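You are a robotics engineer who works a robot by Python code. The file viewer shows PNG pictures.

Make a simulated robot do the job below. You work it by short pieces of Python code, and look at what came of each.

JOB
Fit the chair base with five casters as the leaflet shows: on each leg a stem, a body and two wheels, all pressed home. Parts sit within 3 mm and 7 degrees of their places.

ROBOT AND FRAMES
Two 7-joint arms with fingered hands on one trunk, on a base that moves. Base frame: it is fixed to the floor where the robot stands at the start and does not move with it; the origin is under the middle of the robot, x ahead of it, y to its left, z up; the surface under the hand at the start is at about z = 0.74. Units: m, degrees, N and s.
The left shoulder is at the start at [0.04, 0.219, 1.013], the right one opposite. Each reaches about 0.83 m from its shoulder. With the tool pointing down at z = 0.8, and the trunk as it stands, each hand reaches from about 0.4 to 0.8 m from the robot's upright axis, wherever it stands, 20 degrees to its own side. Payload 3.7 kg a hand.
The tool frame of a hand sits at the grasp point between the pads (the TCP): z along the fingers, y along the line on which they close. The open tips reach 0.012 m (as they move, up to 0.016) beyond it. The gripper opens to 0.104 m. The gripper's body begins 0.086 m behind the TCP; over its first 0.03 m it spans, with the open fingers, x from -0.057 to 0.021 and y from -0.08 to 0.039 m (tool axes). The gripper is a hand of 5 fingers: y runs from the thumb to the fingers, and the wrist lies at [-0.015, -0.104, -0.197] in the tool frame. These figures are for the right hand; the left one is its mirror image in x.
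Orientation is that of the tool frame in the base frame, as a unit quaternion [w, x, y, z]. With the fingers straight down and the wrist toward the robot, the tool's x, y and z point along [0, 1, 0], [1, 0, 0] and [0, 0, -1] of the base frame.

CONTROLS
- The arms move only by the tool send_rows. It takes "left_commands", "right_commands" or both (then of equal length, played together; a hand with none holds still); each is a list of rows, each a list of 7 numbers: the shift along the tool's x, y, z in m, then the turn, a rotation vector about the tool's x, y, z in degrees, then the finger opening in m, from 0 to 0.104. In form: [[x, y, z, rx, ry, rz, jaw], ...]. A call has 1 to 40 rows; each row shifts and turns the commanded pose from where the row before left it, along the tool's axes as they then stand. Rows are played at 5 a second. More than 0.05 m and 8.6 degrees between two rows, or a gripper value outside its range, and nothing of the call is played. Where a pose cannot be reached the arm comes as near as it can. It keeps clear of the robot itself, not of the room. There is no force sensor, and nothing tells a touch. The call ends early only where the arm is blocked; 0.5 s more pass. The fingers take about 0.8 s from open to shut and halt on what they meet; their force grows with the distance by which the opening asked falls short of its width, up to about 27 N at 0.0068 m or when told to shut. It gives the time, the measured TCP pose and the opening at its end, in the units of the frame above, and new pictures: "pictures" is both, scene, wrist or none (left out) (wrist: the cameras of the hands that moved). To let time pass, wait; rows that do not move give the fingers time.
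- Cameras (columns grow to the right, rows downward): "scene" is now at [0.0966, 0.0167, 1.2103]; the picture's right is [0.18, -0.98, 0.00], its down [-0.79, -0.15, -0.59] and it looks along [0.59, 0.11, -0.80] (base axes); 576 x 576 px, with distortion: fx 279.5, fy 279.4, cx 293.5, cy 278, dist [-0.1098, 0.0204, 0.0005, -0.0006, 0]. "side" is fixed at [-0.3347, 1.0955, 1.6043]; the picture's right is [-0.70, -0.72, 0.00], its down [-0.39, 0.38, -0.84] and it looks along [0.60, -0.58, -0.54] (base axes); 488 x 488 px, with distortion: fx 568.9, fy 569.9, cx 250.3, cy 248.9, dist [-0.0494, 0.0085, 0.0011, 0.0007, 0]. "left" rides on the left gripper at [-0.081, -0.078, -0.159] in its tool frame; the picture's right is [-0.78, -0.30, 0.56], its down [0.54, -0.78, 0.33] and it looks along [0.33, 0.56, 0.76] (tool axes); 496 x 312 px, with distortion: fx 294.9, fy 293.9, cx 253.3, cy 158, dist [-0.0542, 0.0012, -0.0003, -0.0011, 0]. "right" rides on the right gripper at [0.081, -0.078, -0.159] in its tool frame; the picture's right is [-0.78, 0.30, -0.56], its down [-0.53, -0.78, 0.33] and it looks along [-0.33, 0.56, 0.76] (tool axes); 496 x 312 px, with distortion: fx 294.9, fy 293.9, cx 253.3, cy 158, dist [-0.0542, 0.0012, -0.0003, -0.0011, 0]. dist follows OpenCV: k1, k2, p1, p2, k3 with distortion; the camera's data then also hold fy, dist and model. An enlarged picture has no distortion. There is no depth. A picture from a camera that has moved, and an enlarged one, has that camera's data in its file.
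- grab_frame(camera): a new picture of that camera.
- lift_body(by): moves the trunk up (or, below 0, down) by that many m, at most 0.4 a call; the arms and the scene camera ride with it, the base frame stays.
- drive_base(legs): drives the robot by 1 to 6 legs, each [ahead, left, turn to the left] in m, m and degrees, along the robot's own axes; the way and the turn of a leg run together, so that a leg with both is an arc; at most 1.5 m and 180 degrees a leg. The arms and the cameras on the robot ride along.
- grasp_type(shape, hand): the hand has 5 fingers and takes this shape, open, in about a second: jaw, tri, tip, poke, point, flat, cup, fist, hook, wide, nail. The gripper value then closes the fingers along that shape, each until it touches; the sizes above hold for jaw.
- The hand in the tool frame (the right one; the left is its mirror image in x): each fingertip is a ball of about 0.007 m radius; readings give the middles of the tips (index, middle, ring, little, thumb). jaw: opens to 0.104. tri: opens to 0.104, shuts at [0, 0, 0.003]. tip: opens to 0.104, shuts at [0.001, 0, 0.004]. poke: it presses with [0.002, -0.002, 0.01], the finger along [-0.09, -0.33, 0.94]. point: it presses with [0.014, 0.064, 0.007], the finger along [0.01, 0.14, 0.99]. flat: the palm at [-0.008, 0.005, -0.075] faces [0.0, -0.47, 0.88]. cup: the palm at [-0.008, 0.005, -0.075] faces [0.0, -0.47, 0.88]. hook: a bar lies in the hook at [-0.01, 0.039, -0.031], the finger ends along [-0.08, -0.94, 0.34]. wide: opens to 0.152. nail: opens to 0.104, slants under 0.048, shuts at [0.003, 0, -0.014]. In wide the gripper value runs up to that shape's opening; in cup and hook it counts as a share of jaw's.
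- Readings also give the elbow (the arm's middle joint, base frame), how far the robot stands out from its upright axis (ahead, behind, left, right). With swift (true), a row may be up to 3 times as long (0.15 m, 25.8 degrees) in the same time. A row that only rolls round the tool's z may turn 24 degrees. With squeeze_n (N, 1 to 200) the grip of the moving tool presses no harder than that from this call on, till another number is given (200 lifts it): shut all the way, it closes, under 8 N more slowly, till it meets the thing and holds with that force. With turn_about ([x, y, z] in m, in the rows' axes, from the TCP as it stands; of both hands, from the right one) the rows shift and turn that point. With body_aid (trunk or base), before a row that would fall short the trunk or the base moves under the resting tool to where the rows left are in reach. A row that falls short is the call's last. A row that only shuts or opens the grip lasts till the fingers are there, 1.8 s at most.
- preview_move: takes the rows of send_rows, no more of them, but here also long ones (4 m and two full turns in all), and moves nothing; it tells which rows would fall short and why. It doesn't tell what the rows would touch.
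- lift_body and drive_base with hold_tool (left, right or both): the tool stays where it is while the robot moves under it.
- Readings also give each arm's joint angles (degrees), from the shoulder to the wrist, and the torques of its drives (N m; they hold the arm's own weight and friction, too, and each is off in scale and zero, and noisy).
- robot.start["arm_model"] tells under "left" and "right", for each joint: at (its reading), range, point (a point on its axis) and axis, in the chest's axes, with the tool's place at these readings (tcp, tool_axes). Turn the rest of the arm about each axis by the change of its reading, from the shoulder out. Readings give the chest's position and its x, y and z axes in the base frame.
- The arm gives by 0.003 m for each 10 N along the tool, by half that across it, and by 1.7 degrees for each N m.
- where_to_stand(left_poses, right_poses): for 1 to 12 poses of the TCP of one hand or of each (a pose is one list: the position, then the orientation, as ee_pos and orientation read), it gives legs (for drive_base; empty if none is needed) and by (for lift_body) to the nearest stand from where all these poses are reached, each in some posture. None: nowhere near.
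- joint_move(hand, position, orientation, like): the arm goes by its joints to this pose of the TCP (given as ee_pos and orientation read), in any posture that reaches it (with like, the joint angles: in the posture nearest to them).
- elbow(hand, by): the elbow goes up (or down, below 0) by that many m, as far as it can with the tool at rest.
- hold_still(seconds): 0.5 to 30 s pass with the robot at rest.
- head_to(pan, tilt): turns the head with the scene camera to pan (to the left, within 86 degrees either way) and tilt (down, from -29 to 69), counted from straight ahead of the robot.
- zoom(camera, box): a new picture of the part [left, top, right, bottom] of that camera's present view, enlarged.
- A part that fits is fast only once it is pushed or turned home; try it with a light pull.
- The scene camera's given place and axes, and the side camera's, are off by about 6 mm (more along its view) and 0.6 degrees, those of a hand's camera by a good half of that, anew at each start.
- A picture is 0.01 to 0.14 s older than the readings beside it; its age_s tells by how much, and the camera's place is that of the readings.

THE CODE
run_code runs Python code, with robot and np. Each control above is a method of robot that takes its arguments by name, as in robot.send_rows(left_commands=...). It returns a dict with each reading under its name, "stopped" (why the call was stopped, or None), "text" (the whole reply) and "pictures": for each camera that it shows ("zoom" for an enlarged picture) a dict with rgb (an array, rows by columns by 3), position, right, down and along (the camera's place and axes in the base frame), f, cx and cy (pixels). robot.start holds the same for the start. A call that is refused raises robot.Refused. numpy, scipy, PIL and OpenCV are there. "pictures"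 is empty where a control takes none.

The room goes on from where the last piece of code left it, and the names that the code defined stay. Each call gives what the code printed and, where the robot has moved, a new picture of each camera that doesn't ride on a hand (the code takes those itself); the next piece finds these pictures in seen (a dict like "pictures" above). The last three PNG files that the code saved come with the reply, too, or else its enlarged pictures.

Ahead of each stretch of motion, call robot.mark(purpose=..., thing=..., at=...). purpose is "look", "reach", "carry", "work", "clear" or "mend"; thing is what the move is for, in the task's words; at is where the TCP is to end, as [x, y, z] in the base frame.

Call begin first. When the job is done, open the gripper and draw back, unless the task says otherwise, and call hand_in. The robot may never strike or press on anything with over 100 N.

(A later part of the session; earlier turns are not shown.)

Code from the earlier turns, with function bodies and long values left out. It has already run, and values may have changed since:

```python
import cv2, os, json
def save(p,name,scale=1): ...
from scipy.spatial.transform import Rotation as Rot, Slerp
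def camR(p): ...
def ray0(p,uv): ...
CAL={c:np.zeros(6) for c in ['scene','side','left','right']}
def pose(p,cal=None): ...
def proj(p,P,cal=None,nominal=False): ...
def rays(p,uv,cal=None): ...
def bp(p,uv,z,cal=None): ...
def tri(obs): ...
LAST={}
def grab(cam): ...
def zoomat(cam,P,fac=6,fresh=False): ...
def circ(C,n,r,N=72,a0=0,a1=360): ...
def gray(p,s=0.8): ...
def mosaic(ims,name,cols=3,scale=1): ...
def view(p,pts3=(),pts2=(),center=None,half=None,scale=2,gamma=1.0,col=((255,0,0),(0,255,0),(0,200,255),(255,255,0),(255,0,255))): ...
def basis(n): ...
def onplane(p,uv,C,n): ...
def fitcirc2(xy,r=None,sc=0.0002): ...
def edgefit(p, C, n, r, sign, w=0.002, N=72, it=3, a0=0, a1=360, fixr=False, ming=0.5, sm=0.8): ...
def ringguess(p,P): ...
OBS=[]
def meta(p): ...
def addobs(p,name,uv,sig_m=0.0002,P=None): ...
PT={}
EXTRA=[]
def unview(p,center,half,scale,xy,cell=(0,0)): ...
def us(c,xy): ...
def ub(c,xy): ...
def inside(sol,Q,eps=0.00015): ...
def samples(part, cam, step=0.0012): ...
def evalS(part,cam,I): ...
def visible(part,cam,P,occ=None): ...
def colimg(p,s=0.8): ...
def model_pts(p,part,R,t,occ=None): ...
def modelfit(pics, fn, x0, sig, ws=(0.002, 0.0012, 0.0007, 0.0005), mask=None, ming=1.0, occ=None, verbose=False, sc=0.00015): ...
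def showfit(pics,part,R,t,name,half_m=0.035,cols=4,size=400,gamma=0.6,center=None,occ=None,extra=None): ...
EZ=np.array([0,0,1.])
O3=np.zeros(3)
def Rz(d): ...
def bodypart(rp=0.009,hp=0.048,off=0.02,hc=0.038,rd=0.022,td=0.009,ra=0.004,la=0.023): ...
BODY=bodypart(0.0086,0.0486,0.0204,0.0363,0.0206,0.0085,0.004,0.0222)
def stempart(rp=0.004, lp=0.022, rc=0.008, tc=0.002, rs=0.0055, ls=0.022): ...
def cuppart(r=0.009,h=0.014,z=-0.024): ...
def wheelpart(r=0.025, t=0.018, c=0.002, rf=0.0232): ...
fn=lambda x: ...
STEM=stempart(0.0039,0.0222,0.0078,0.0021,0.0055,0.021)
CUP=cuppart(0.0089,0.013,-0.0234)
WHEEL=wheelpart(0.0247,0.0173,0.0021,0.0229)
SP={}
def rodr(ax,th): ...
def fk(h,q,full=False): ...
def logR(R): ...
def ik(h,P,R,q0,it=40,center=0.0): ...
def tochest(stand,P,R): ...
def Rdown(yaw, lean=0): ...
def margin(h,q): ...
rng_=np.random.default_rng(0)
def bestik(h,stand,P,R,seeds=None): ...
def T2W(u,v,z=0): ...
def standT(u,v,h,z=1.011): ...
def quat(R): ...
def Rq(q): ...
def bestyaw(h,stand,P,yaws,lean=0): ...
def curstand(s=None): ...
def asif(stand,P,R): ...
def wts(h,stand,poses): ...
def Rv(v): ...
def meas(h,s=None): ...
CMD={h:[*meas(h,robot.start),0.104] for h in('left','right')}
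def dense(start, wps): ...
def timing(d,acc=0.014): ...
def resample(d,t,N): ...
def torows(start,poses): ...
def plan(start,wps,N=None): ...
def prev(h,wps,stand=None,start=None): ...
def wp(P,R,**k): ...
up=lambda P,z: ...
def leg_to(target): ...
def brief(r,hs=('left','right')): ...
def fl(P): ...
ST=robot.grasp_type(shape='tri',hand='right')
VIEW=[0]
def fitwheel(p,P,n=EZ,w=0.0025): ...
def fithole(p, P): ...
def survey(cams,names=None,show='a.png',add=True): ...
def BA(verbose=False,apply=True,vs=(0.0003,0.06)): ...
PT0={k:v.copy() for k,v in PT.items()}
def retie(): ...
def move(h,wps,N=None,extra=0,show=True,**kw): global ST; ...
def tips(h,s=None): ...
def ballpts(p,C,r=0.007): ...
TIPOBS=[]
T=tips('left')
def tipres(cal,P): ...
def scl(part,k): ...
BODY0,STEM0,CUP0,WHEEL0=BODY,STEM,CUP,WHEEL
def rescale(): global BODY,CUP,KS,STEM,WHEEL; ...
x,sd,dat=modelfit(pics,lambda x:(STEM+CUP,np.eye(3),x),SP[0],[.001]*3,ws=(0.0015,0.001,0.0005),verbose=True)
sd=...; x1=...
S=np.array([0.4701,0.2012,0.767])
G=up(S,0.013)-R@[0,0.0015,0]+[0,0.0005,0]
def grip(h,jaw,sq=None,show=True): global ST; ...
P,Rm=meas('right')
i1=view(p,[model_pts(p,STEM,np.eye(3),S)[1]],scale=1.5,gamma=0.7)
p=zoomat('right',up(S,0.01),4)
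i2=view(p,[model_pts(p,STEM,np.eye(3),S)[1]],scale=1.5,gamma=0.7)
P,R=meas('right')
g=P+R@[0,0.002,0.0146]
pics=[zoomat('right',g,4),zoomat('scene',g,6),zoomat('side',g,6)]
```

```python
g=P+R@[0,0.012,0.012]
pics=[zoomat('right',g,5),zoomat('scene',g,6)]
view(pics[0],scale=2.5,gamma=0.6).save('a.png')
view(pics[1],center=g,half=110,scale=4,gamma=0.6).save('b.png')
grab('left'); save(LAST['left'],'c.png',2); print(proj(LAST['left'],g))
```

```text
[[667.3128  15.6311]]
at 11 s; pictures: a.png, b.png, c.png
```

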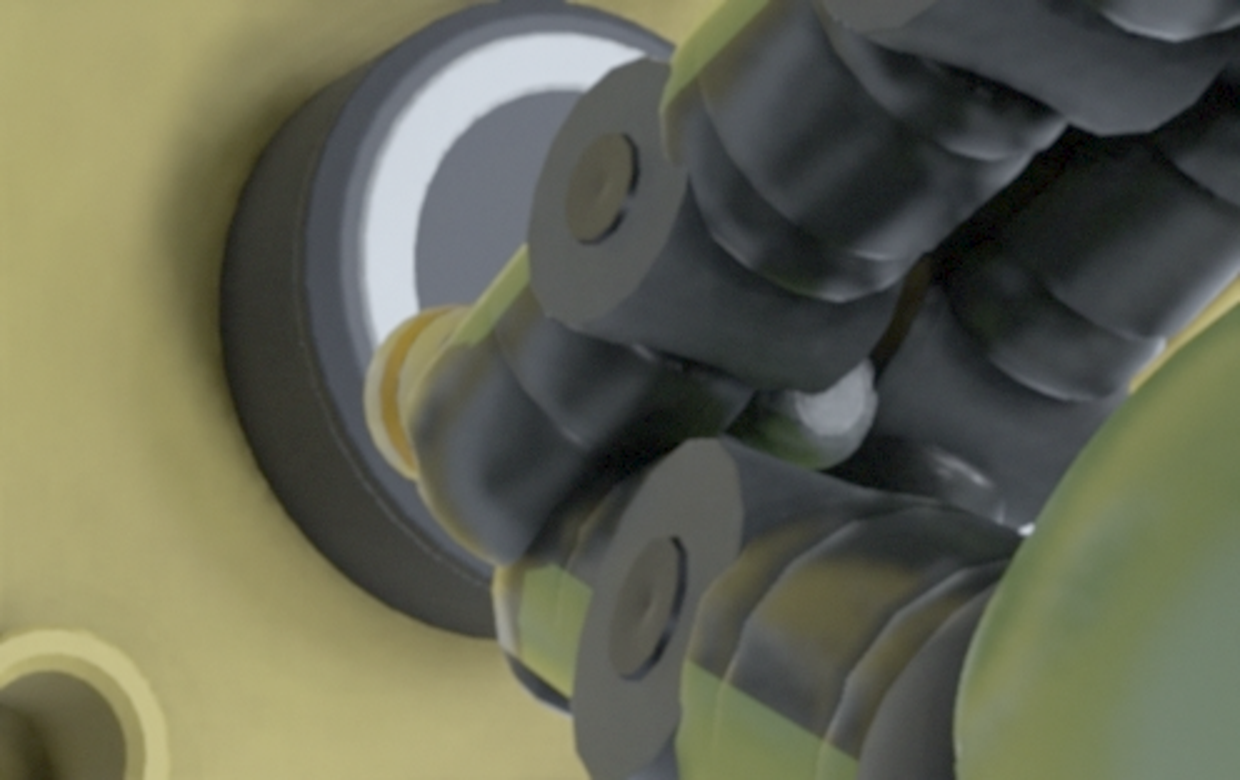

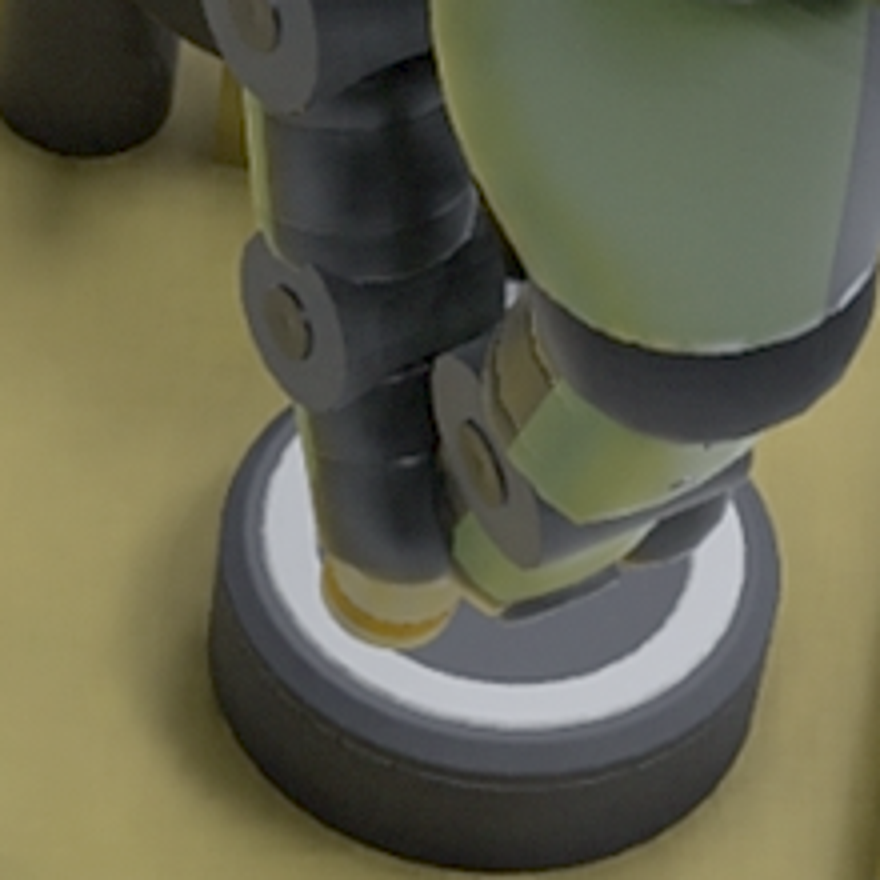

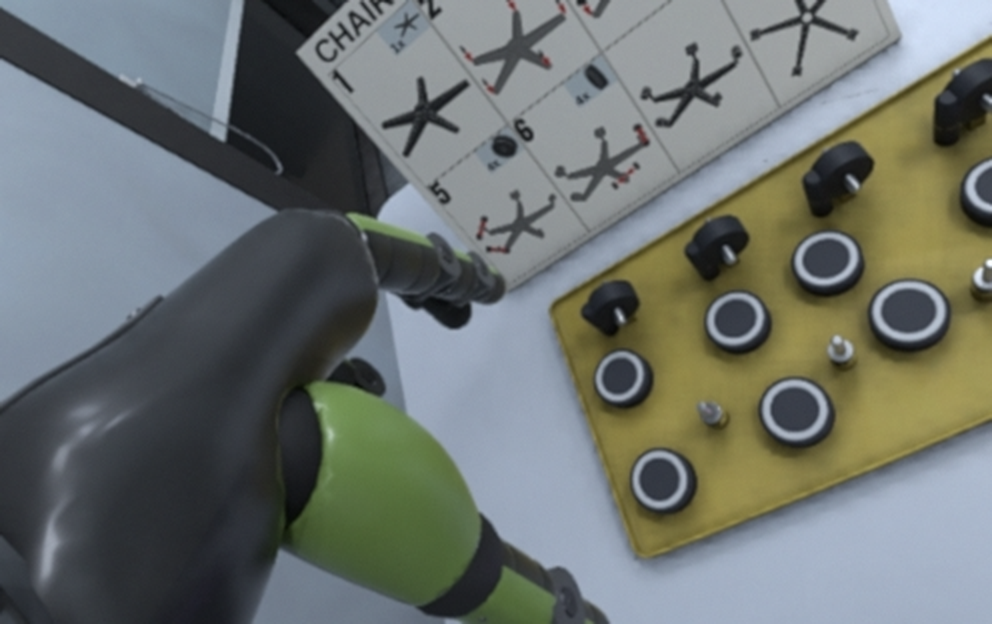

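```python
def tool_from_cam(p):
    return None
uv_top=np.array([832,405])/2.5; uv_ring=np.array([474,400])/2.5
sv_ring=unview(pics[1],g,110,4,(392,572)); sv_top=unview(pics[1],g,110,4,(515,300))
for nm,a,b in (('top',uv_top,sv_top),('ring',uv_ring,sv_ring)):
    X,res=tri([(pics[0],a),(pics[1],b)]); print(nm,(X-P)@R,res)
    for x in (-0.001,0,0.001):
        print('   plane',x,(onplane(pics[0],a,P+R[:,0]*x,R[:,0])[0]-P)@R,(onplane(pics[1],b,P+R[:,0]*x,R[:,0])[0]-P)@R)
r=robot.preview_move(right_commands=[[0,0,0,0,0,0,0]]); print(r['text'])
```

```text
top [-0.0006  0.005  -0.012 ] [0. 0.]
   plane -0.001 [-0.001   0.0054 -0.0112] [-0.001   0.0059 -0.011 ]
   plane 0 [ 0.      0.0044 -0.0131] [ 0.      0.0038 -0.0135]
   plane 0.001 [ 0.001   0.0033 -0.0149] [ 0.001   0.0017 -0.0161]
ring [0.0003 0.0163 0.0318] [0.0006 0.0006]
   plane -0.001 [-0.001   0.0174  0.0334] [-0.001   0.0202  0.0374]
   plane 0 [-0.      0.0162  0.031 ] [0.     0.018  0.0345]
   plane 0.001 [0.001  0.015  0.0286] [0.001  0.0158 0.0316]
every row is in reach
right fingertips at the last pose, as now bent (base frame): [[0.466, 0.21, 0.837], [0.475, 0.194, 0.837], [0.482, 0.179, 0.906], [0.489, 0.169, 0.911], [0.468, 0.201, 0.838]]
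at 11 s; pictures: scene, side
```

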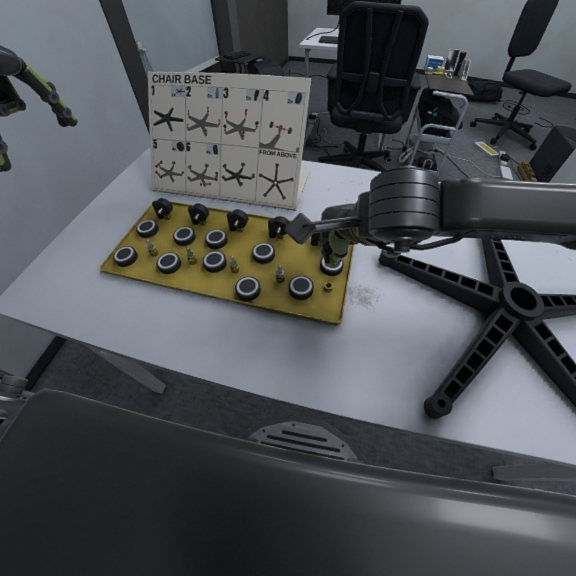

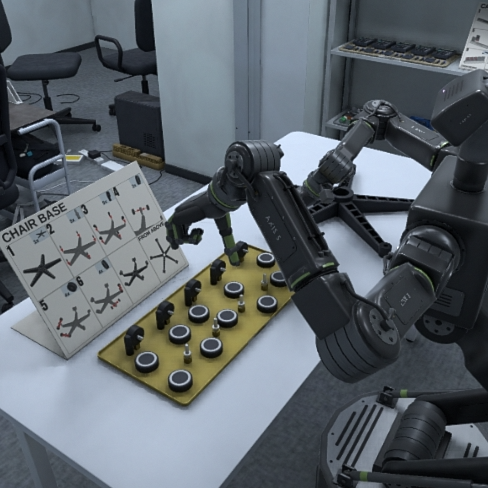

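```python
ax_t=np.array([0.02,0.25,0.968]); ax_t/=np.linalg.norm(ax_t)   # stem axis (downward) in the tool frame
top_t=np.array([-0.0003,0.0047,-0.0125]); col_t=top_t+ax_t*0.0224
def align(R,a_t,target):
    a=R@a_t; v=np.cross(a,target); s=np.linalg.norm(v); return Rv(v/max(s,1e-9)*np.arctan2(s,a@target))@R
for hi,ys in ((3,(20,45,70)),(0,(20,40,60))):
  for y in ys:
    Rt=align(Rdown(y),ax_t,-EZ); Pt=up(PT['H%d'%hi],0.04)-Rt@col_t
    w=[wp([0.58,-0.12,0.87],Rdown(30,-7),r=0.2)] if hi==3 else []
    print(hi,y,prev('right',w+[wp(Pt,Rt),wp(up(Pt,-0.04),Rt)]))
for y in (50,65,80): print('S3',y,prev('right',[wp(up(SP[3],0.07),Rdown(y)),wp(up(SP[3],0.012),Rdown(y))]))
```

```text
3 20 20 rows: right hand would fall short: row 15, 16, 17, 18 (row 15: joint 7 at its end (1 is at the shoulder); short by 0.011 m and 0.0 degrees; another posture of the arm reaches the last pose; with body_aid the robot looks for a place from which the rows are in reach)
3 45 20 rows: right hand would fall short: row 13, 14, 15, 16, 17, 18 (row 13: joint 7 at its end (1 is at the shoulder); short by 0.025 m and 1.0 degrees; another posture of the arm reaches the last pose; with body_aid the robot looks for a place from which the rows are in reach)
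3 70 20 rows: right hand would fall short: row 12, 13, 14, 15, 16, 17, 18 (row 12: joint 7 at its end (1 is at the shoulder); short by 0.024 m and 3.0 degrees; another posture of the arm reaches the last pose; with body_aid the robot looks for a place from which the rows are in reach)
0 20 8 rows: every row is in reach
0 40 8 rows: every row is in reach
0 60 8 rows: every row is in reach
S3 50 12 rows: right hand would fall short: row 10 (row 10: joint 2 at its end (1 is at the shoulder); short by 0.032 m and 0.0 degrees; no clear posture reaches the last pose from here; it does with the base 0.071 m ahead and 0.071 to the left; it does with the tool turned by [10.0, 11.0, 0.0] degrees about the base axes; with body_aid the robot looks for a place from which the rows are in reach)
S3 65 12 rows: every row is in reach
S3 80 12 rows: every row is in reach
at 11 s; pictures: scene, side
```

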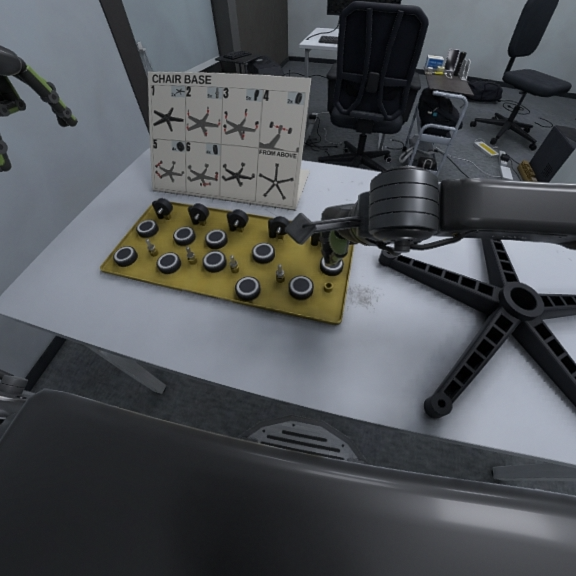

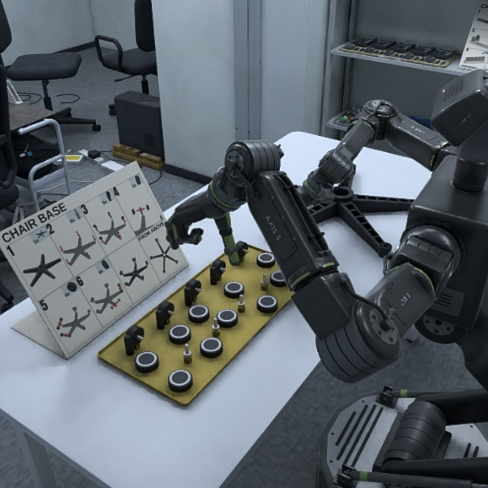

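```python
Rt=align(Rdown(68),ax_t,-EZ); Pt=up(PT['H0'],0.036)-Rt@col_t
w=[wp(Pt,Rt,v=0.03,w=6)]
print(prev('right',w+[wp(up(Pt,-0.04),Rt)]))
robot.mark(purpose='carry',thing='stem',at=fl(up(Pt,-0.034)))
move('right',w); print(ST['right_fingertips'])
P,R=meas('right'); g=P+R@col_t
Rs=align(np.eye(3),EZ,-R@ax_t)
pics=[zoomat('right',g,4),zoomat('scene',g,6),zoomat('side',g,6)]
showfit(pics,STEM,Rs,g,'a.png',size=480,gamma=0.7,half_m=0.045,extra=[circ(PT['H0'],EZ,0.0067,30)])
survey(['right'],show=None)
```

```text
9 rows: right hand would fall short: row 7 (row 7: joint 7 at its end (1 is at the shoulder); short by 0.011 m and 2.0 degrees; another posture of the arm reaches the last pose; with body_aid the robot looks for a place from which the rows are in reach)
t 13.2 stopped None base [0.0719, 0.0892, 15.2] chest [0.07, 0.0853, 1.0099]
right [0.5853 0.1124 0.8217] err mm [-9.5  6.6  1.1] deg [ 0.96 -0.71 -2.13] gap 0.0 q [97.7, 38.1, -95.4, 95.9, -88.6, 65.3, -172.2] elbow [0.4651, -0.2184, 1.0457]
[[0.0088, 0.0029, 0.0033], [-0.0074, -0.0002, 0.0036], [-0.0253, -0.0037, -0.0661], [-0.0366, -0.0054, -0.0709], [0.0015, 0.0012, 0.0007]]
right W0 [-2.01  1.54] |
at 13 s; pictures: scene, side, a.png
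```

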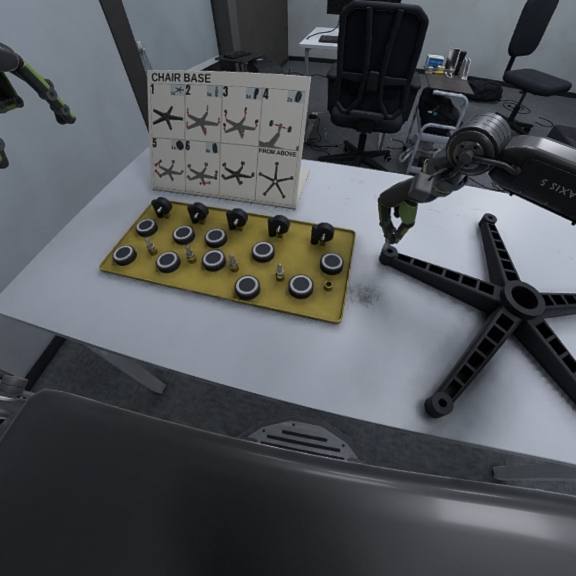

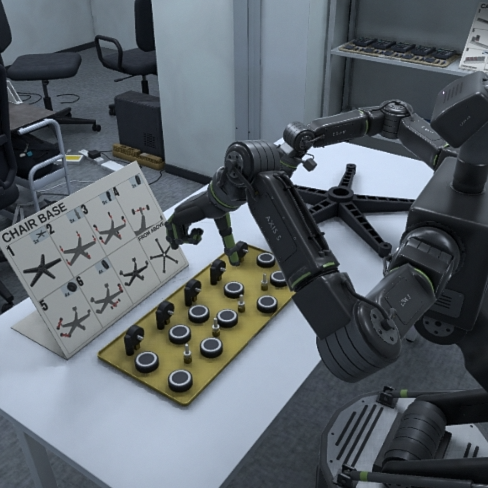

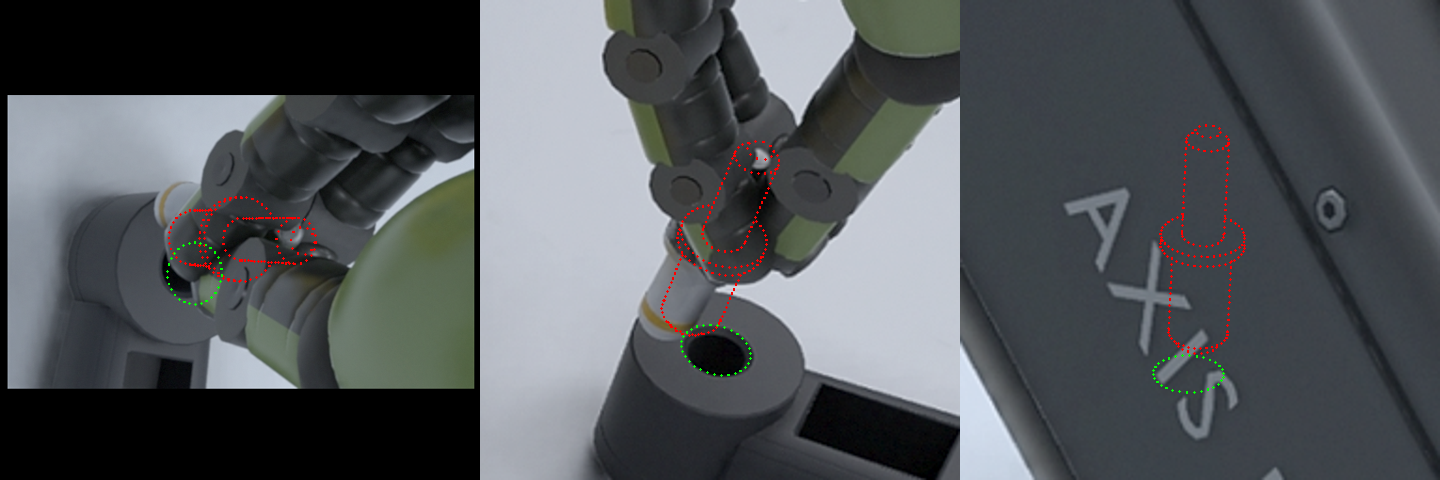

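```python
def stemfull(k=1):
    s=scl(stempart(0.0039,0.0222,0.0078,0.0021,0.0055,0.021),KS)
    return s
gq=g+[0,0.005,-0.005]
pics=[zoomat('right',gq,4.5),zoomat('scene',gq,6)]
view(pics[0],scale=2.4,gamma=0.6).save('a.png')
view(pics[1],center=gq,half=100,scale=4.5,gamma=0.6).save('b.png')
```

```text
at 13 s; pictures: a.png, b.png
```

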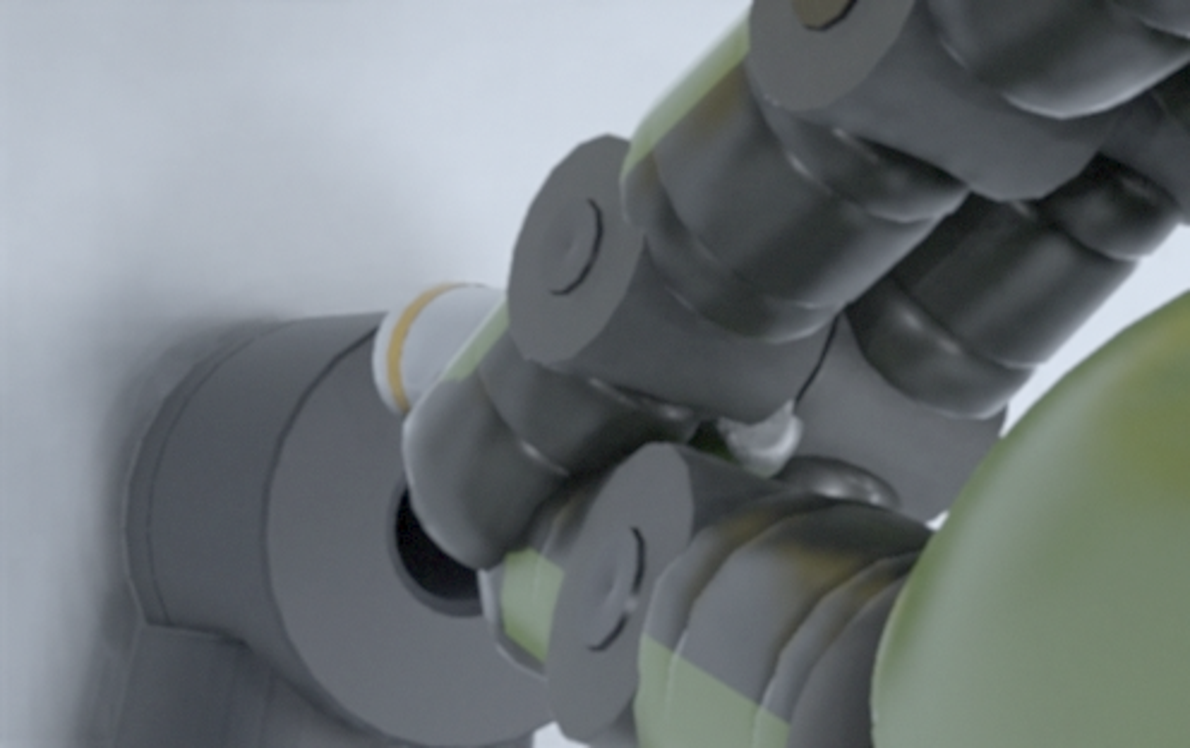

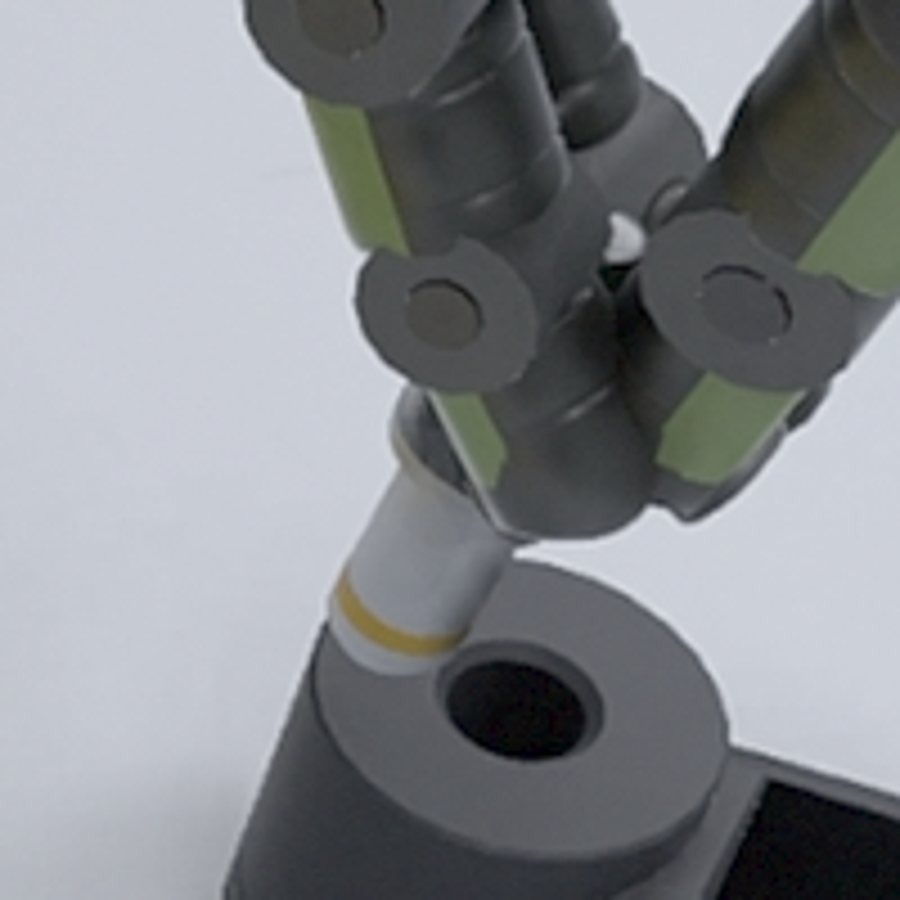

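```python
from matplotlib.path import Path as MPath
```

```text
Traceback (most recent call last):
  File "code33", line 2, in <module>
    from matplotlib.path import Path as MPath
ModuleNotFoundError: No module named 'matplotlib'
at 13 s; pictures: none, as the robot has not moved
```

```python
def inpoly(poly,uv):
    poly=np.array(poly,np.float32).reshape(-1,1,2); return np.array([cv2.pointPolygonTest(poly,(float(u),float(v)),False)>=0 for u,v in uv])
polyR=[np.array([(350,420),(350,260),(520,260),(500,300),(410,395),(400,425)])/2.4, np.array([(760,415),(790,400),(815,430),(770,485),(745,465)])/2.4]
polyS=[np.array([unview(pics[1],gq,100,4.5,q) for q in [(370,400),(410,390),(480,510),(520,550),(470,645),(420,690),(310,660),(310,600)]]),
       np.array([unview(pics[1],gq,100,4.5,q) for q in [(615,205),(650,220),(650,262),(618,262)]])]
def mk(p,P_,I):
    uv=proj(p,P_); m=np.zeros(len(uv),bool)
    for po in (polyR if p['cam']=='right' else polyS): m|=inpoly(po,uv)
    return m
def stemring(zr=-0.0185,wr=0.001,L=0.0233):
    s=scl(STEM0,KS)
    return [s[0],s[1],(O3,EZ,[(0.004,-L),(0.00555,-L+0.002),(0.00555,zr-wr),(0.00555,zr+wr),(0.00555,-0.0021)])]
def Rxy(a,b): return Rv(np.radians([a,b,0]))
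top,_=tri([(pics[0],np.array([762,428])/2.4),(pics[1],unview(pics[1],gq,100,4.5,(618,238)))])
ring,e=tri([(pics[0],np.array([468,365])/2.4),(pics[1],unview(pics[1],gq,100,4.5,(405,590)))])
print((top-P)@R,(ring-P)@R,e,np.linalg.norm(top-ring))
a=(top-ring)/np.linalg.norm(top-ring); R0=align(np.eye(3),EZ,a); t0=top-a*0.0224
fn=lambda x:(stemring(x[5],x[6],x[7]),Rxy(x[3],x[4])@R0,x[:3])
x,sd,dat=modelfit(pics,fn,[*t0,0,0,-0.0185,0.001,0.0233],[.002]*3+[5,5,.002,.0003,.001],ws=(0.0012,0.0008,0.0005,0.0004),mask=mk,verbose=True); print(x,sd)
pt,Rs,ts=fn(x); print('axis world',Rs[:,2],'tool',-Rs[:,2]@R,'collar tool',(ts-P)@R,'bottom',ts-Rs[:,2]*x[7],(ts-Rs[:,2]*x[7]-P)@R)
ims=showfit(pics,pt,Rs,ts,None,size=600,half_m=0.03)
BOSS=[(O3,EZ,[(0.0166*KS,-0.030*KS),(0.0166*KS,0)])]
fnb=lambda x:(BOSS,np.eye(3),np.r_[x,PT['H0'][2]])
polyB=np.array([(100,330),(360,300),(370,420),(380,600),(520,720),(400,748),(240,630),(100,620)])/2.4
xh,sd,dat=modelfit(pics[:1],fnb,PT['H0'][:2],[.003]*2,ws=(0.003,0.0015,0.001,0.0005),mask=lambda p,P_,I:inpoly(polyB,proj(p,P_)),verbose=True); print('hole by hand cam',xh-PT['H0'][:2],sd)
ims+=showfit(pics[:1],*fnb(xh),None,size=600,half_m=0.03,extra=[circ(np.r_[xh,PT['H0'][2]],EZ,0.0067,30)])
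mosaic(ims,'a.png')
f=fithole(pics[1],PT['H0']); print('hole by scene',f['C']-PT['H0'])
```

```text
[ 0.0034  0.0033 -0.014 ] [0.0063 0.017  0.0245] [0.0004 0.0004] 0.04096785760942029
inl [('right', 26, 34), ('scene', 92, 96)]
[ 0.5839  0.1219  0.8132 -1.0806 -0.0449 -0.0189  0.0011  0.0244] [0.0002 0.0001 0.0003 0.2905 0.5702 0.0003 0.0001 0.0003]
axis world [-0.0017 -0.1005  0.9949] tool [0.0641 0.319  0.9456] collar tool [0.0054 0.0099 0.0063] bottom [0.5839 0.1244 0.7889] [0.0069 0.0176 0.0294]
inl [('right', 69, 71)]
hole by hand cam [-0.0021  0.0016] [0.0001 0.0001]
hole by scene [ 0.0002 -0.0002  0.    ]
at 13 s; pictures: a.png
```

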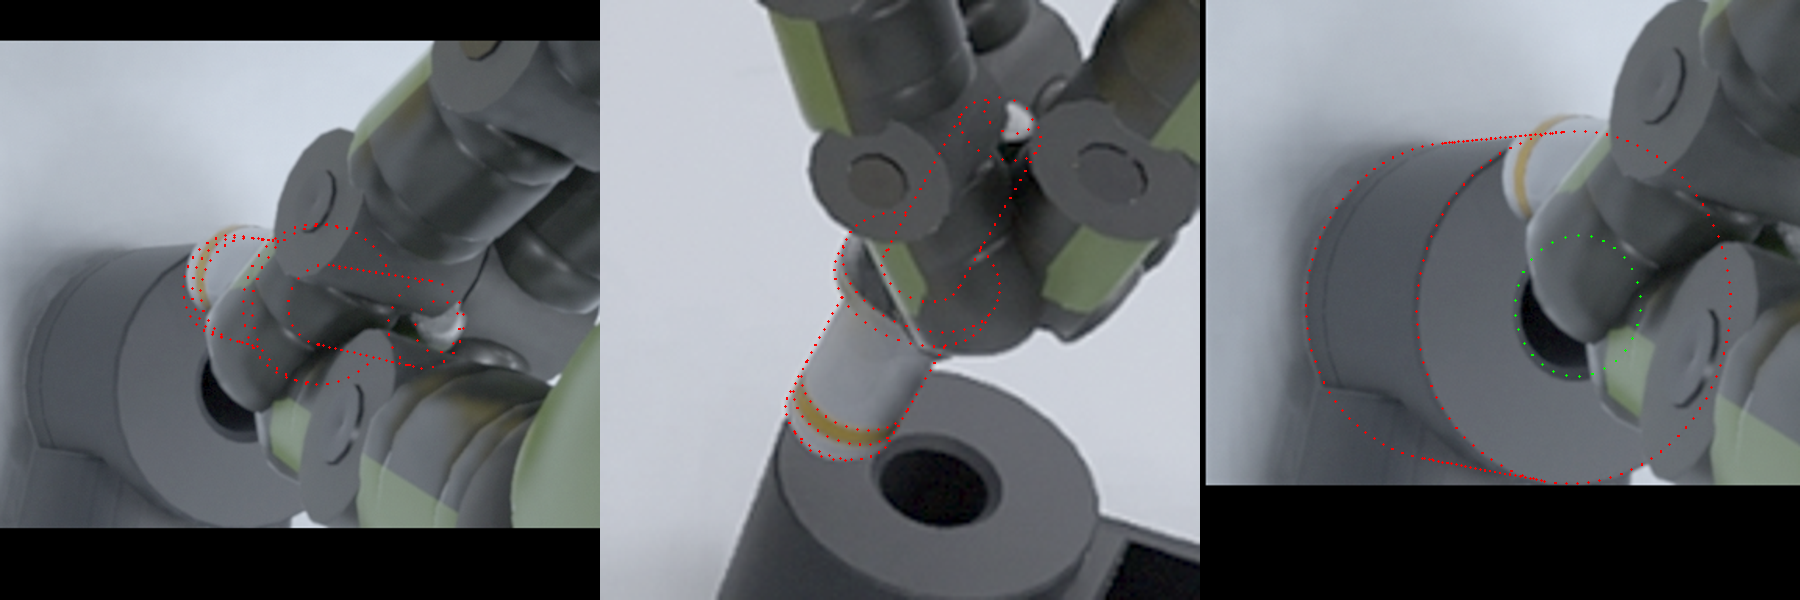

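```python
pics[0]['view']=('right',VIEW[0]); addobs(pics[0],'H0',proj(pics[0],np.r_[xh,PT['H0'][2]])[0],0.0002)
survey(['scene'],show=None)
BA(True); retie(); rescale(); print(np.round(tipres(CAL,PT)*0.8,1))
for o in OBS:
    if o[0]['view'][0]=='right': print(o[0]['view'],o[1],np.round((bp(o[0],o[2],PT[o[1]][2])[0]-PT[o[1]])*1000,2))
```

```text
scene W0 [ 0.14 -0.42] | scene W1 [ 0.13 -0.39] | scene W2 [ 0.21 -0.25] | scene W3 [ 0.11 -0.3 ] | scene W4 [ 0.1  -0.41] | scene W5 [ 0.19 -0.2 ] | scene W6 [ 0.22 -0.15] | scene W7 [ 0.17 -0.2 ] | scene W8 [ 0.11 -0.19] | scene W9 [ 0.11 -0.24] | scene H0 [ 0.14 -0.33] | scene H1 [ 0.07 -0.28] | scene H4 [ 0.25 -0.42] | 
shift of points mm [-1.23  0.18  0.94] sd [0.51 0.4  0.64] Rpent 0.26203
rms mm 0.061 cost 34.8 n 84
scene [ 1.62  5.76 -5.91] [ 0.02 -0.16  0.01] +- [0.6  0.56 0.63] [0.05 0.05 0.06]
side [-3.65  1.52 -5.54] [-0.51 -0.22 -0.11] +- [1.33 1.11 1.73] [0.05 0.06 0.06]
left [ 2.66 -1.63  7.12] [ 0.11 -0.25 -0.04] +- [0.66 0.62 0.65] [0.1  0.1  0.07]
right [ 1.06 -1.19 -2.09] [ 0.01 -0.12 -0.22] +- [0.48 0.53 0.63] [0.09 0.08 0.07]
W0 [0.5253 0.2161 0.7613]; W1 [0.4434 0.2495 0.7612]; W2 [0.4902 0.3629 0.7612]; W3 [0.3946 0.3437 0.7612]; W4 [0.4798 0.4832 0.7612]; W5 [0.4225 0.4462 0.7612]; W6 [0.4549 0.5584 0.7612]; W7 [0.3744 0.5354 0.7612]; W8 [0.4351 0.6616 0.7612]; W9 [0.3449 0.6434 0.7612]; H0 [0.596  0.1132 0.7741]; H1 [ 0.8258 -0.0918  0.7741]; H2 [ 0.7018 -0.3738  0.7741]; H3 [ 0.3954 -0.343   0.7741]; H4 [ 0.33   -0.042   0.7741]; 
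('left', 0) [-0.03 -0.16 -0.38] [0.041 0.011 0.017]
('left', 1) [0.08 0.05 0.42] [-0.022 -0.025 -0.018]
('right', 0) [-0.25  0.34  0.02] [-0.075 -0.089 -0.121]
('right', 1) [-0.38 -0.24  0.27] [ 0.036 -0.008  0.059]
('right', 3) [ 0.1  -0.27 -0.49] [ 0.08  -0.007  0.039]
('right', 4) [0.41 0.41 0.09] [-0.074  0.073 -0.007]
('scene', 0) [ 0.2   0.02 -0.07] [-0.006  0.001 -0.002]
('scene', 1) [-0.    0.   -0.04] [ 0.004 -0.01   0.004]
('scene', 5) [-0.2   0.    0.08] [ 0.005 -0.001 -0.003]
('side', 0) [ 0. -0.  0.] [0. 0. 0.]
large []
[ 0.3 -0.8  0.  -0.3  0.7 -0.5 -0.3  0.   0.3  0.5  0.1 -0.   0.1  0.1 -0.4  0.7 -1.  -0.1]
('right', 0) W0 [1.98 0.12 0.  ]
('right', 0) H0 [ 2.23 -0.35  0.  ]
('right', 0) H1 [ 2.64 -1.22  0.  ]
('right', 1) W0 [-0.24 -0.89  0.  ]
('right', 1) W1 [-0.25 -0.97  0.  ]
('right', 1) W2 [-0.32 -0.82  0.  ]
('right', 1) W3 [-0.39 -0.88  0.  ]
('right', 1) W4 [-0.36 -0.6   0.  ]
('right', 1) H0 [-0.11 -0.84  0.  ]
('right', 3) W1 [-0.15 -0.56  0.  ]
('right', 3) W2 [-0.44 -1.14  0.  ]
('right', 3) W3 [ 0.04 -0.99  0.  ]
('right', 4) W0 [-0.89  0.62  0.  ]
('right', 4) H0 [-0.96  0.73  0.  ]
at 13 s; pictures: 288_zoom.png, 289_zoom.png, 290_zoom.png
```

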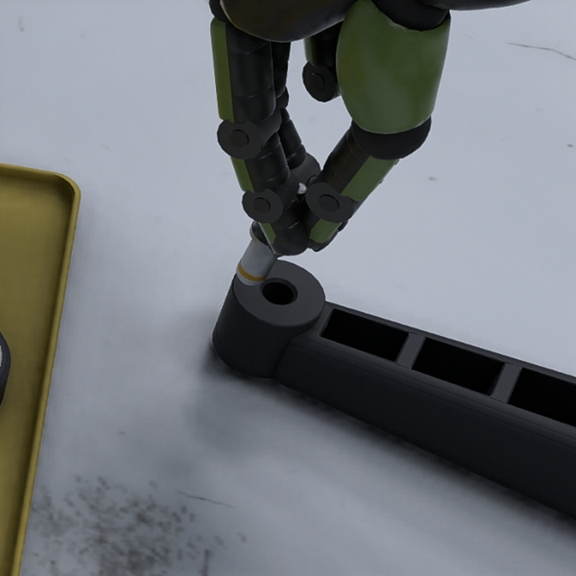

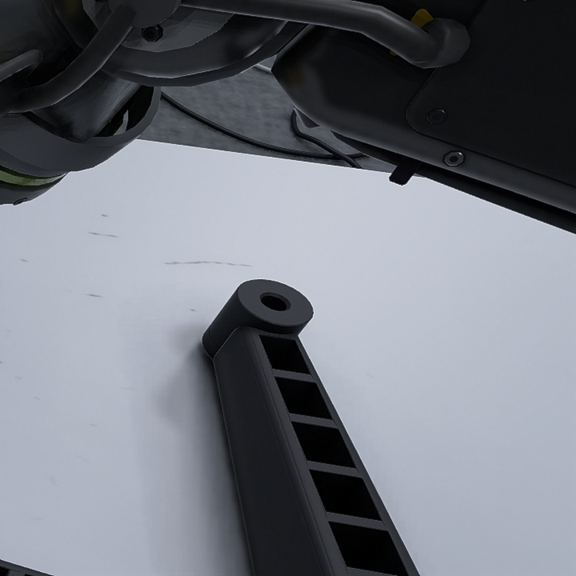

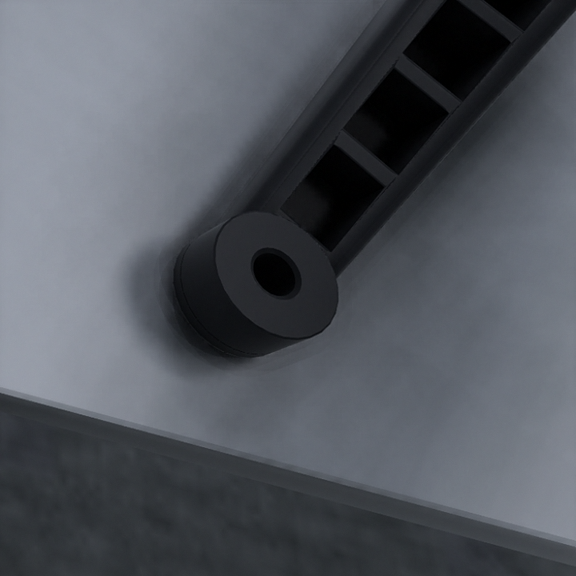

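```python
def pose(p,cal=None):
    c=(cal or CAL)[p['cam']]
    if '_R' not in p: p['_R']=camR(p)
    R=p['_R']
    return R@Rot.from_rotvec(c[3:]).as_matrix(), np.array(p['position'])+R@c[:3]+p.get('dt',0)
def register(p,uv,X):
    p['dt']=np.zeros(3); o,d=rays(p,uv); d=d[0]; v=X-o; p['dt']=v-d*(v@d); return p['dt']*1000
uvh=OBS[[k for k,o in enumerate(OBS) if o[0]['view']==('right',4) and o[1]=='H0'][0]][2]
print(register(pics[0],uvh,PT['H0']),register(pics[1],fithole(pics[1],PT['H0'])['c'],PT['H0']))
top,e1=tri([(pics[0],np.array([762,428])/2.4),(pics[1],unview(pics[1],gq,100,4.5,(618,238)))])
def old_unview(xy): return None
print('polys kept')
x0=np.r_[x[:3]+[0.002,-0.001,-0.002],x[3:]]
best=None
for dz in (0,-0.002,-0.004):
    o,d=pose(pics[1])[1],None; d=(x[:3]+[-0.0018,0.0003,0.0009]-o); d/=np.linalg.norm(d)
    x0=np.r_[x[:3]+[-0.0018,0.0003,0.0009]+d*(-dz/0.7),x[3:]]
    xx,sd,dat=modelfit(pics,fn,x0,[.002]*3+[5,5,.002,.0003,.001],ws=(0.0012,0.0008,0.0005,0.0004),mask=mk,verbose=True)
    pt,Rs,ts=fn(xx); print(xx[5:],'axis world',Rs[:,2],'tool',-Rs[:,2]@R,'collar tool',(ts-P)@R,'bottom-hole',ts-Rs[:,2]*xx[7]-PT['H0'])
    if dz==-0.002: xk=xx
pt,Rs,ts=fn(xk)
showfit(pics,pt,Rs,ts,'a.png',size=600,half_m=0.03,extra=[circ(PT['H0'],EZ,0.0067,30)])
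```

```text
[ 0.7863 -0.7371  0.3677] [-0.0628  0.082  -0.0657]
polys kept
inl [('right', 41, 43), ('scene', 96, 99)]
[-0.0192  0.0012  0.0249] axis world [-0.0159 -0.0992  0.9949] tool [0.0507 0.3235 0.9449] collar tool [0.0051 0.0108 0.0075] bottom-hole [-0.0112  0.0116  0.0129]
inl [('right', 45, 47), ('scene', 96, 98)]
[-0.0192  0.0012  0.0249] axis world [-0.0102 -0.0997  0.995 ] tool [0.0561 0.3217 0.9452] collar tool [0.0034 0.012  0.0091] bottom-hole [-0.0094  0.0117  0.0111]
inl [('right', 42, 44), ('scene', 94, 96)]
[-0.019   0.0012  0.0246] axis world [-0.0012 -0.1002  0.995 ] tool [0.0645 0.3185 0.9457] collar tool [0.0032 0.0122 0.0094] bottom-hole [-0.0094  0.0117  0.0111]
at 13 s; pictures: a.png
```

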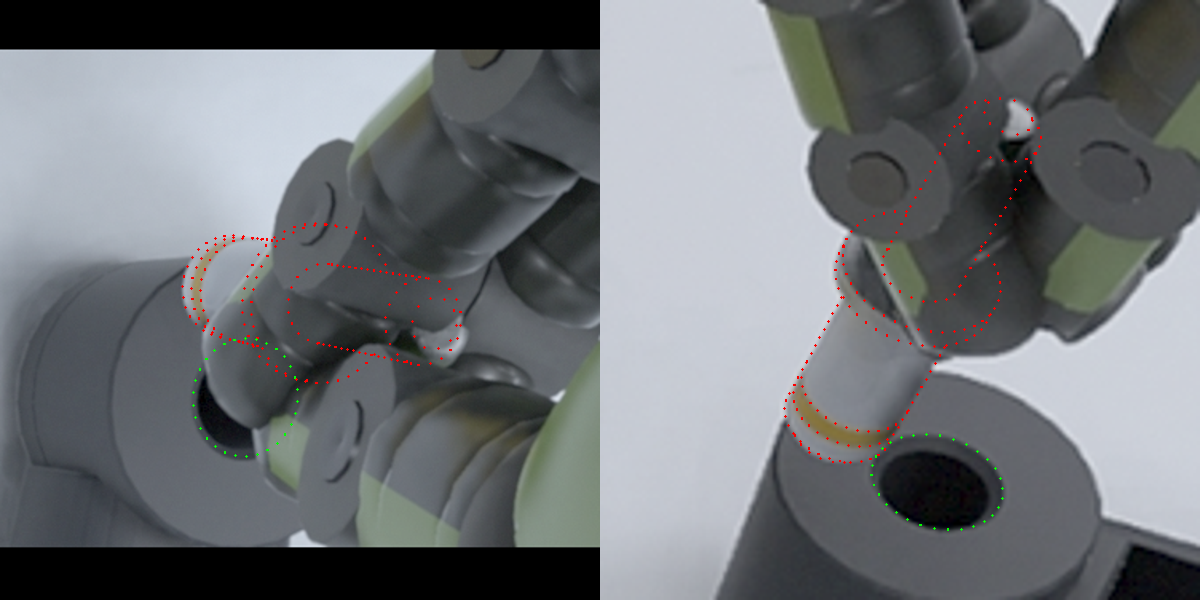

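```python
ax_t=-Rs[:,2]@R; col_t=(ts-P)@R; LS=0.0246
def startcheck(h):
    r=robot.preview_move(**{h+'_commands':[[0,0,0,0,0,0,float(CMD[h][2])]]}); T=np.array(r[h+' fingertips at the last pose, as now bent (base frame)'])
    Tc=CMD[h][0]+np.array(ST[h+'_fingertips'])@CMD[h][1].T
    print(r['text'].split('\n')[0],'| start-meas',np.round((T-tips(h)).mean(0)*1000,1),'start-cmd',np.round((T-Tc).mean(0)*1000,1))
startcheck('right')
print(ST['text'][:400])
```

```text
every row is in reach | start-meas [0.9 0.  1.4] start-cmd [-9.   5.8  2.6]
time_s: 13.2
left_ee_pos: [0.3136, 0.5865, 1.0551]
left_orientation: [0.001, 0.604, 0.797, -0.001]
left_finger_gap: 0.1021
left_shape: tri
left_fingertips: [[-0.0079, 0.0585, 0.0026], [0.0096, 0.059, 0.0044], [0.0246, -0.0075, -0.0537], [0.0358, -0.0083, -0.0608], [0.0004, -0.06, 0.0021]]
left_joint angles: [10.4, 101.8, 29.8, 107.5, 100.9, -89.4, 23.0]
left_joint torques: [5.33, 9.8, 6.01, -1.02,
at 13 s; pictures: scene, side
```

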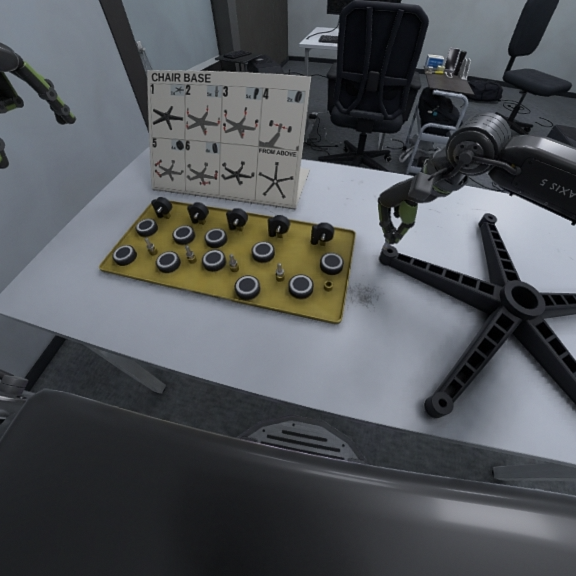

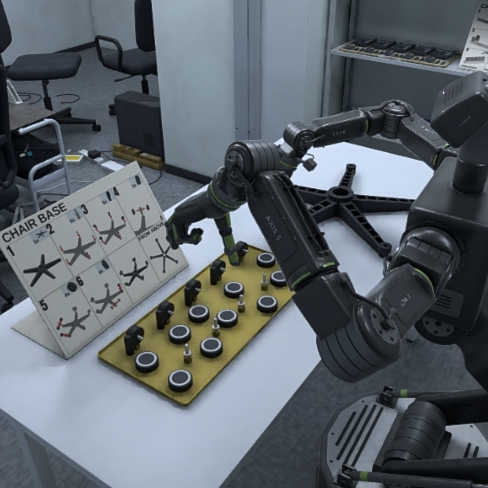

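```python
def sync(h,n=6,verbose=True):
    ft=np.array(ST[h+'_fingertips']); A=[];B=[]
    for k in range(n):
        d=np.zeros(3); d[k%3]=0.12*(1 if k<3 else -1); d+=rng_.uniform(-.002,.002,3)
        r=robot.preview_move(**{h+'_commands':[fl(d)+[0,0,0,float(CMD[h][2])]]}); key=[q for q in r if q.startswith(h+' fingertips')]
        if not key: continue
        A.append(ft+d); B.append(np.array(r[key[0]]))
    A=np.concatenate(A);B=np.concatenate(B); rot,e=Rot.align_vectors(B-B.mean(0),A-A.mean(0)); R=rot.as_matrix(); P=B.mean(0)-R@A.mean(0)
    rms=e/np.sqrt(len(A))
    if verbose: print('sync',h,'dP',np.round((P-CMD[h][0])*1000,1),'dR',np.round(np.degrees(logR(R@CMD[h][1].T)),2),'vs meas',np.round((P-meas(h)[0])*1000,1),np.round(np.degrees(logR(R@meas(h)[1].T)),2),'rms %.2f'%(rms*1000))
    if rms<0.001: CMD[h][0],CMD[h][1]=P,R
sync('right'); sync('left')
def go(h,wps,look=(),**kw):
    t=prev(h,list(wps)+list(look))
    if 'every row is in reach' not in t: raise RuntimeError(t)
    return move(h,wps,**kw)
for y in (60,55,50,45,40):
    Rt=align(Rdown(y),ax_t,-EZ); Pt=up(PT['H0'],LS+0.004)-Rt@col_t
    print(y,prev('right',[wp(Pt,Rt,v=0.01,w=5),wp(up(Pt,-0.035),Rt)]))
```

```text
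sync right dP [-8.5  6.5  2.5] dR [ 0.92 -0.82 -1.92] vs meas [ 1.1 -0.1  1.4] [-0.04 -0.1   0.21] rms 0.82
sync left dP [ 0.3 -0.8  2.2] dR [ 0.17  0.04 -0.2 ] vs meas [ 0.1 -1.1  2.1] [ 0.17  0.04 -0.2 ] rms 0.90
60 6 rows: every row is in reach
55 6 rows: every row is in reach
50 7 rows: every row is in reach
45 8 rows: every row is in reach
40 9 rows: every row is in reach
at 13 s; pictures: scene, side
```

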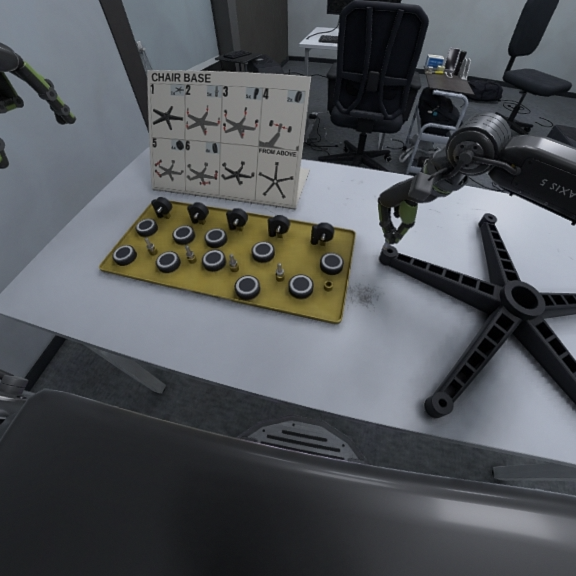

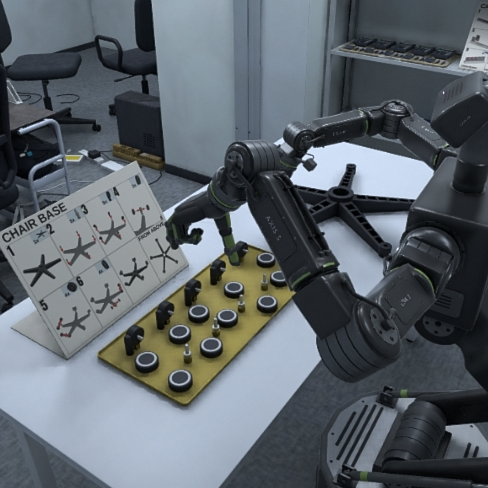

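```python
Rt=align(Rdown(54),ax_t,-EZ); Pt=up(PT['H0'],LS+0.004)-Rt@col_t
robot.mark(purpose='carry',thing='stem',at=fl(up(Pt,-0.026)))
go('right',[wp(Pt,Rt,v=0.01,w=5)]); print(ST['right_fingertips'])
P,R=meas('right'); g=P+R@col_t; Rs=align(np.eye(3),EZ,-R@ax_t); STEMF=stemring(-0.0191,0.0012,LS)
gq=g+[0,0,-0.008]
pics=[zoomat('right',gq,4.5),zoomat('scene',gq,6)]
showfit(pics,STEMF,Rs,g,'a.png',size=700,half_m=0.03,extra=[circ(PT['H0'],EZ,0.0067,30)],center=gq)
```

```text
t 14.8 stopped None base [0.0719, 0.0892, 15.2] chest [0.0703, 0.0854, 1.01]
right [0.5924 0.1046 0.8155] err mm [-0.9 -0.2  0.1] deg [ 0.11 -0.04  0.23] gap 0.0 q [99.2, 34.8, -98.2, 93.2, -91.8, 70.4, -160.2] elbow [0.4724, -0.2011, 1.0521]
[[0.0093, 0.0027, 0.0033], [-0.0074, -0.0002, 0.0036], [-0.0253, -0.0037, -0.0661], [-0.0366, -0.0054, -0.0709], [0.0015, 0.0012, 0.0007]]
at 15 s; pictures: scene, side, a.png
```

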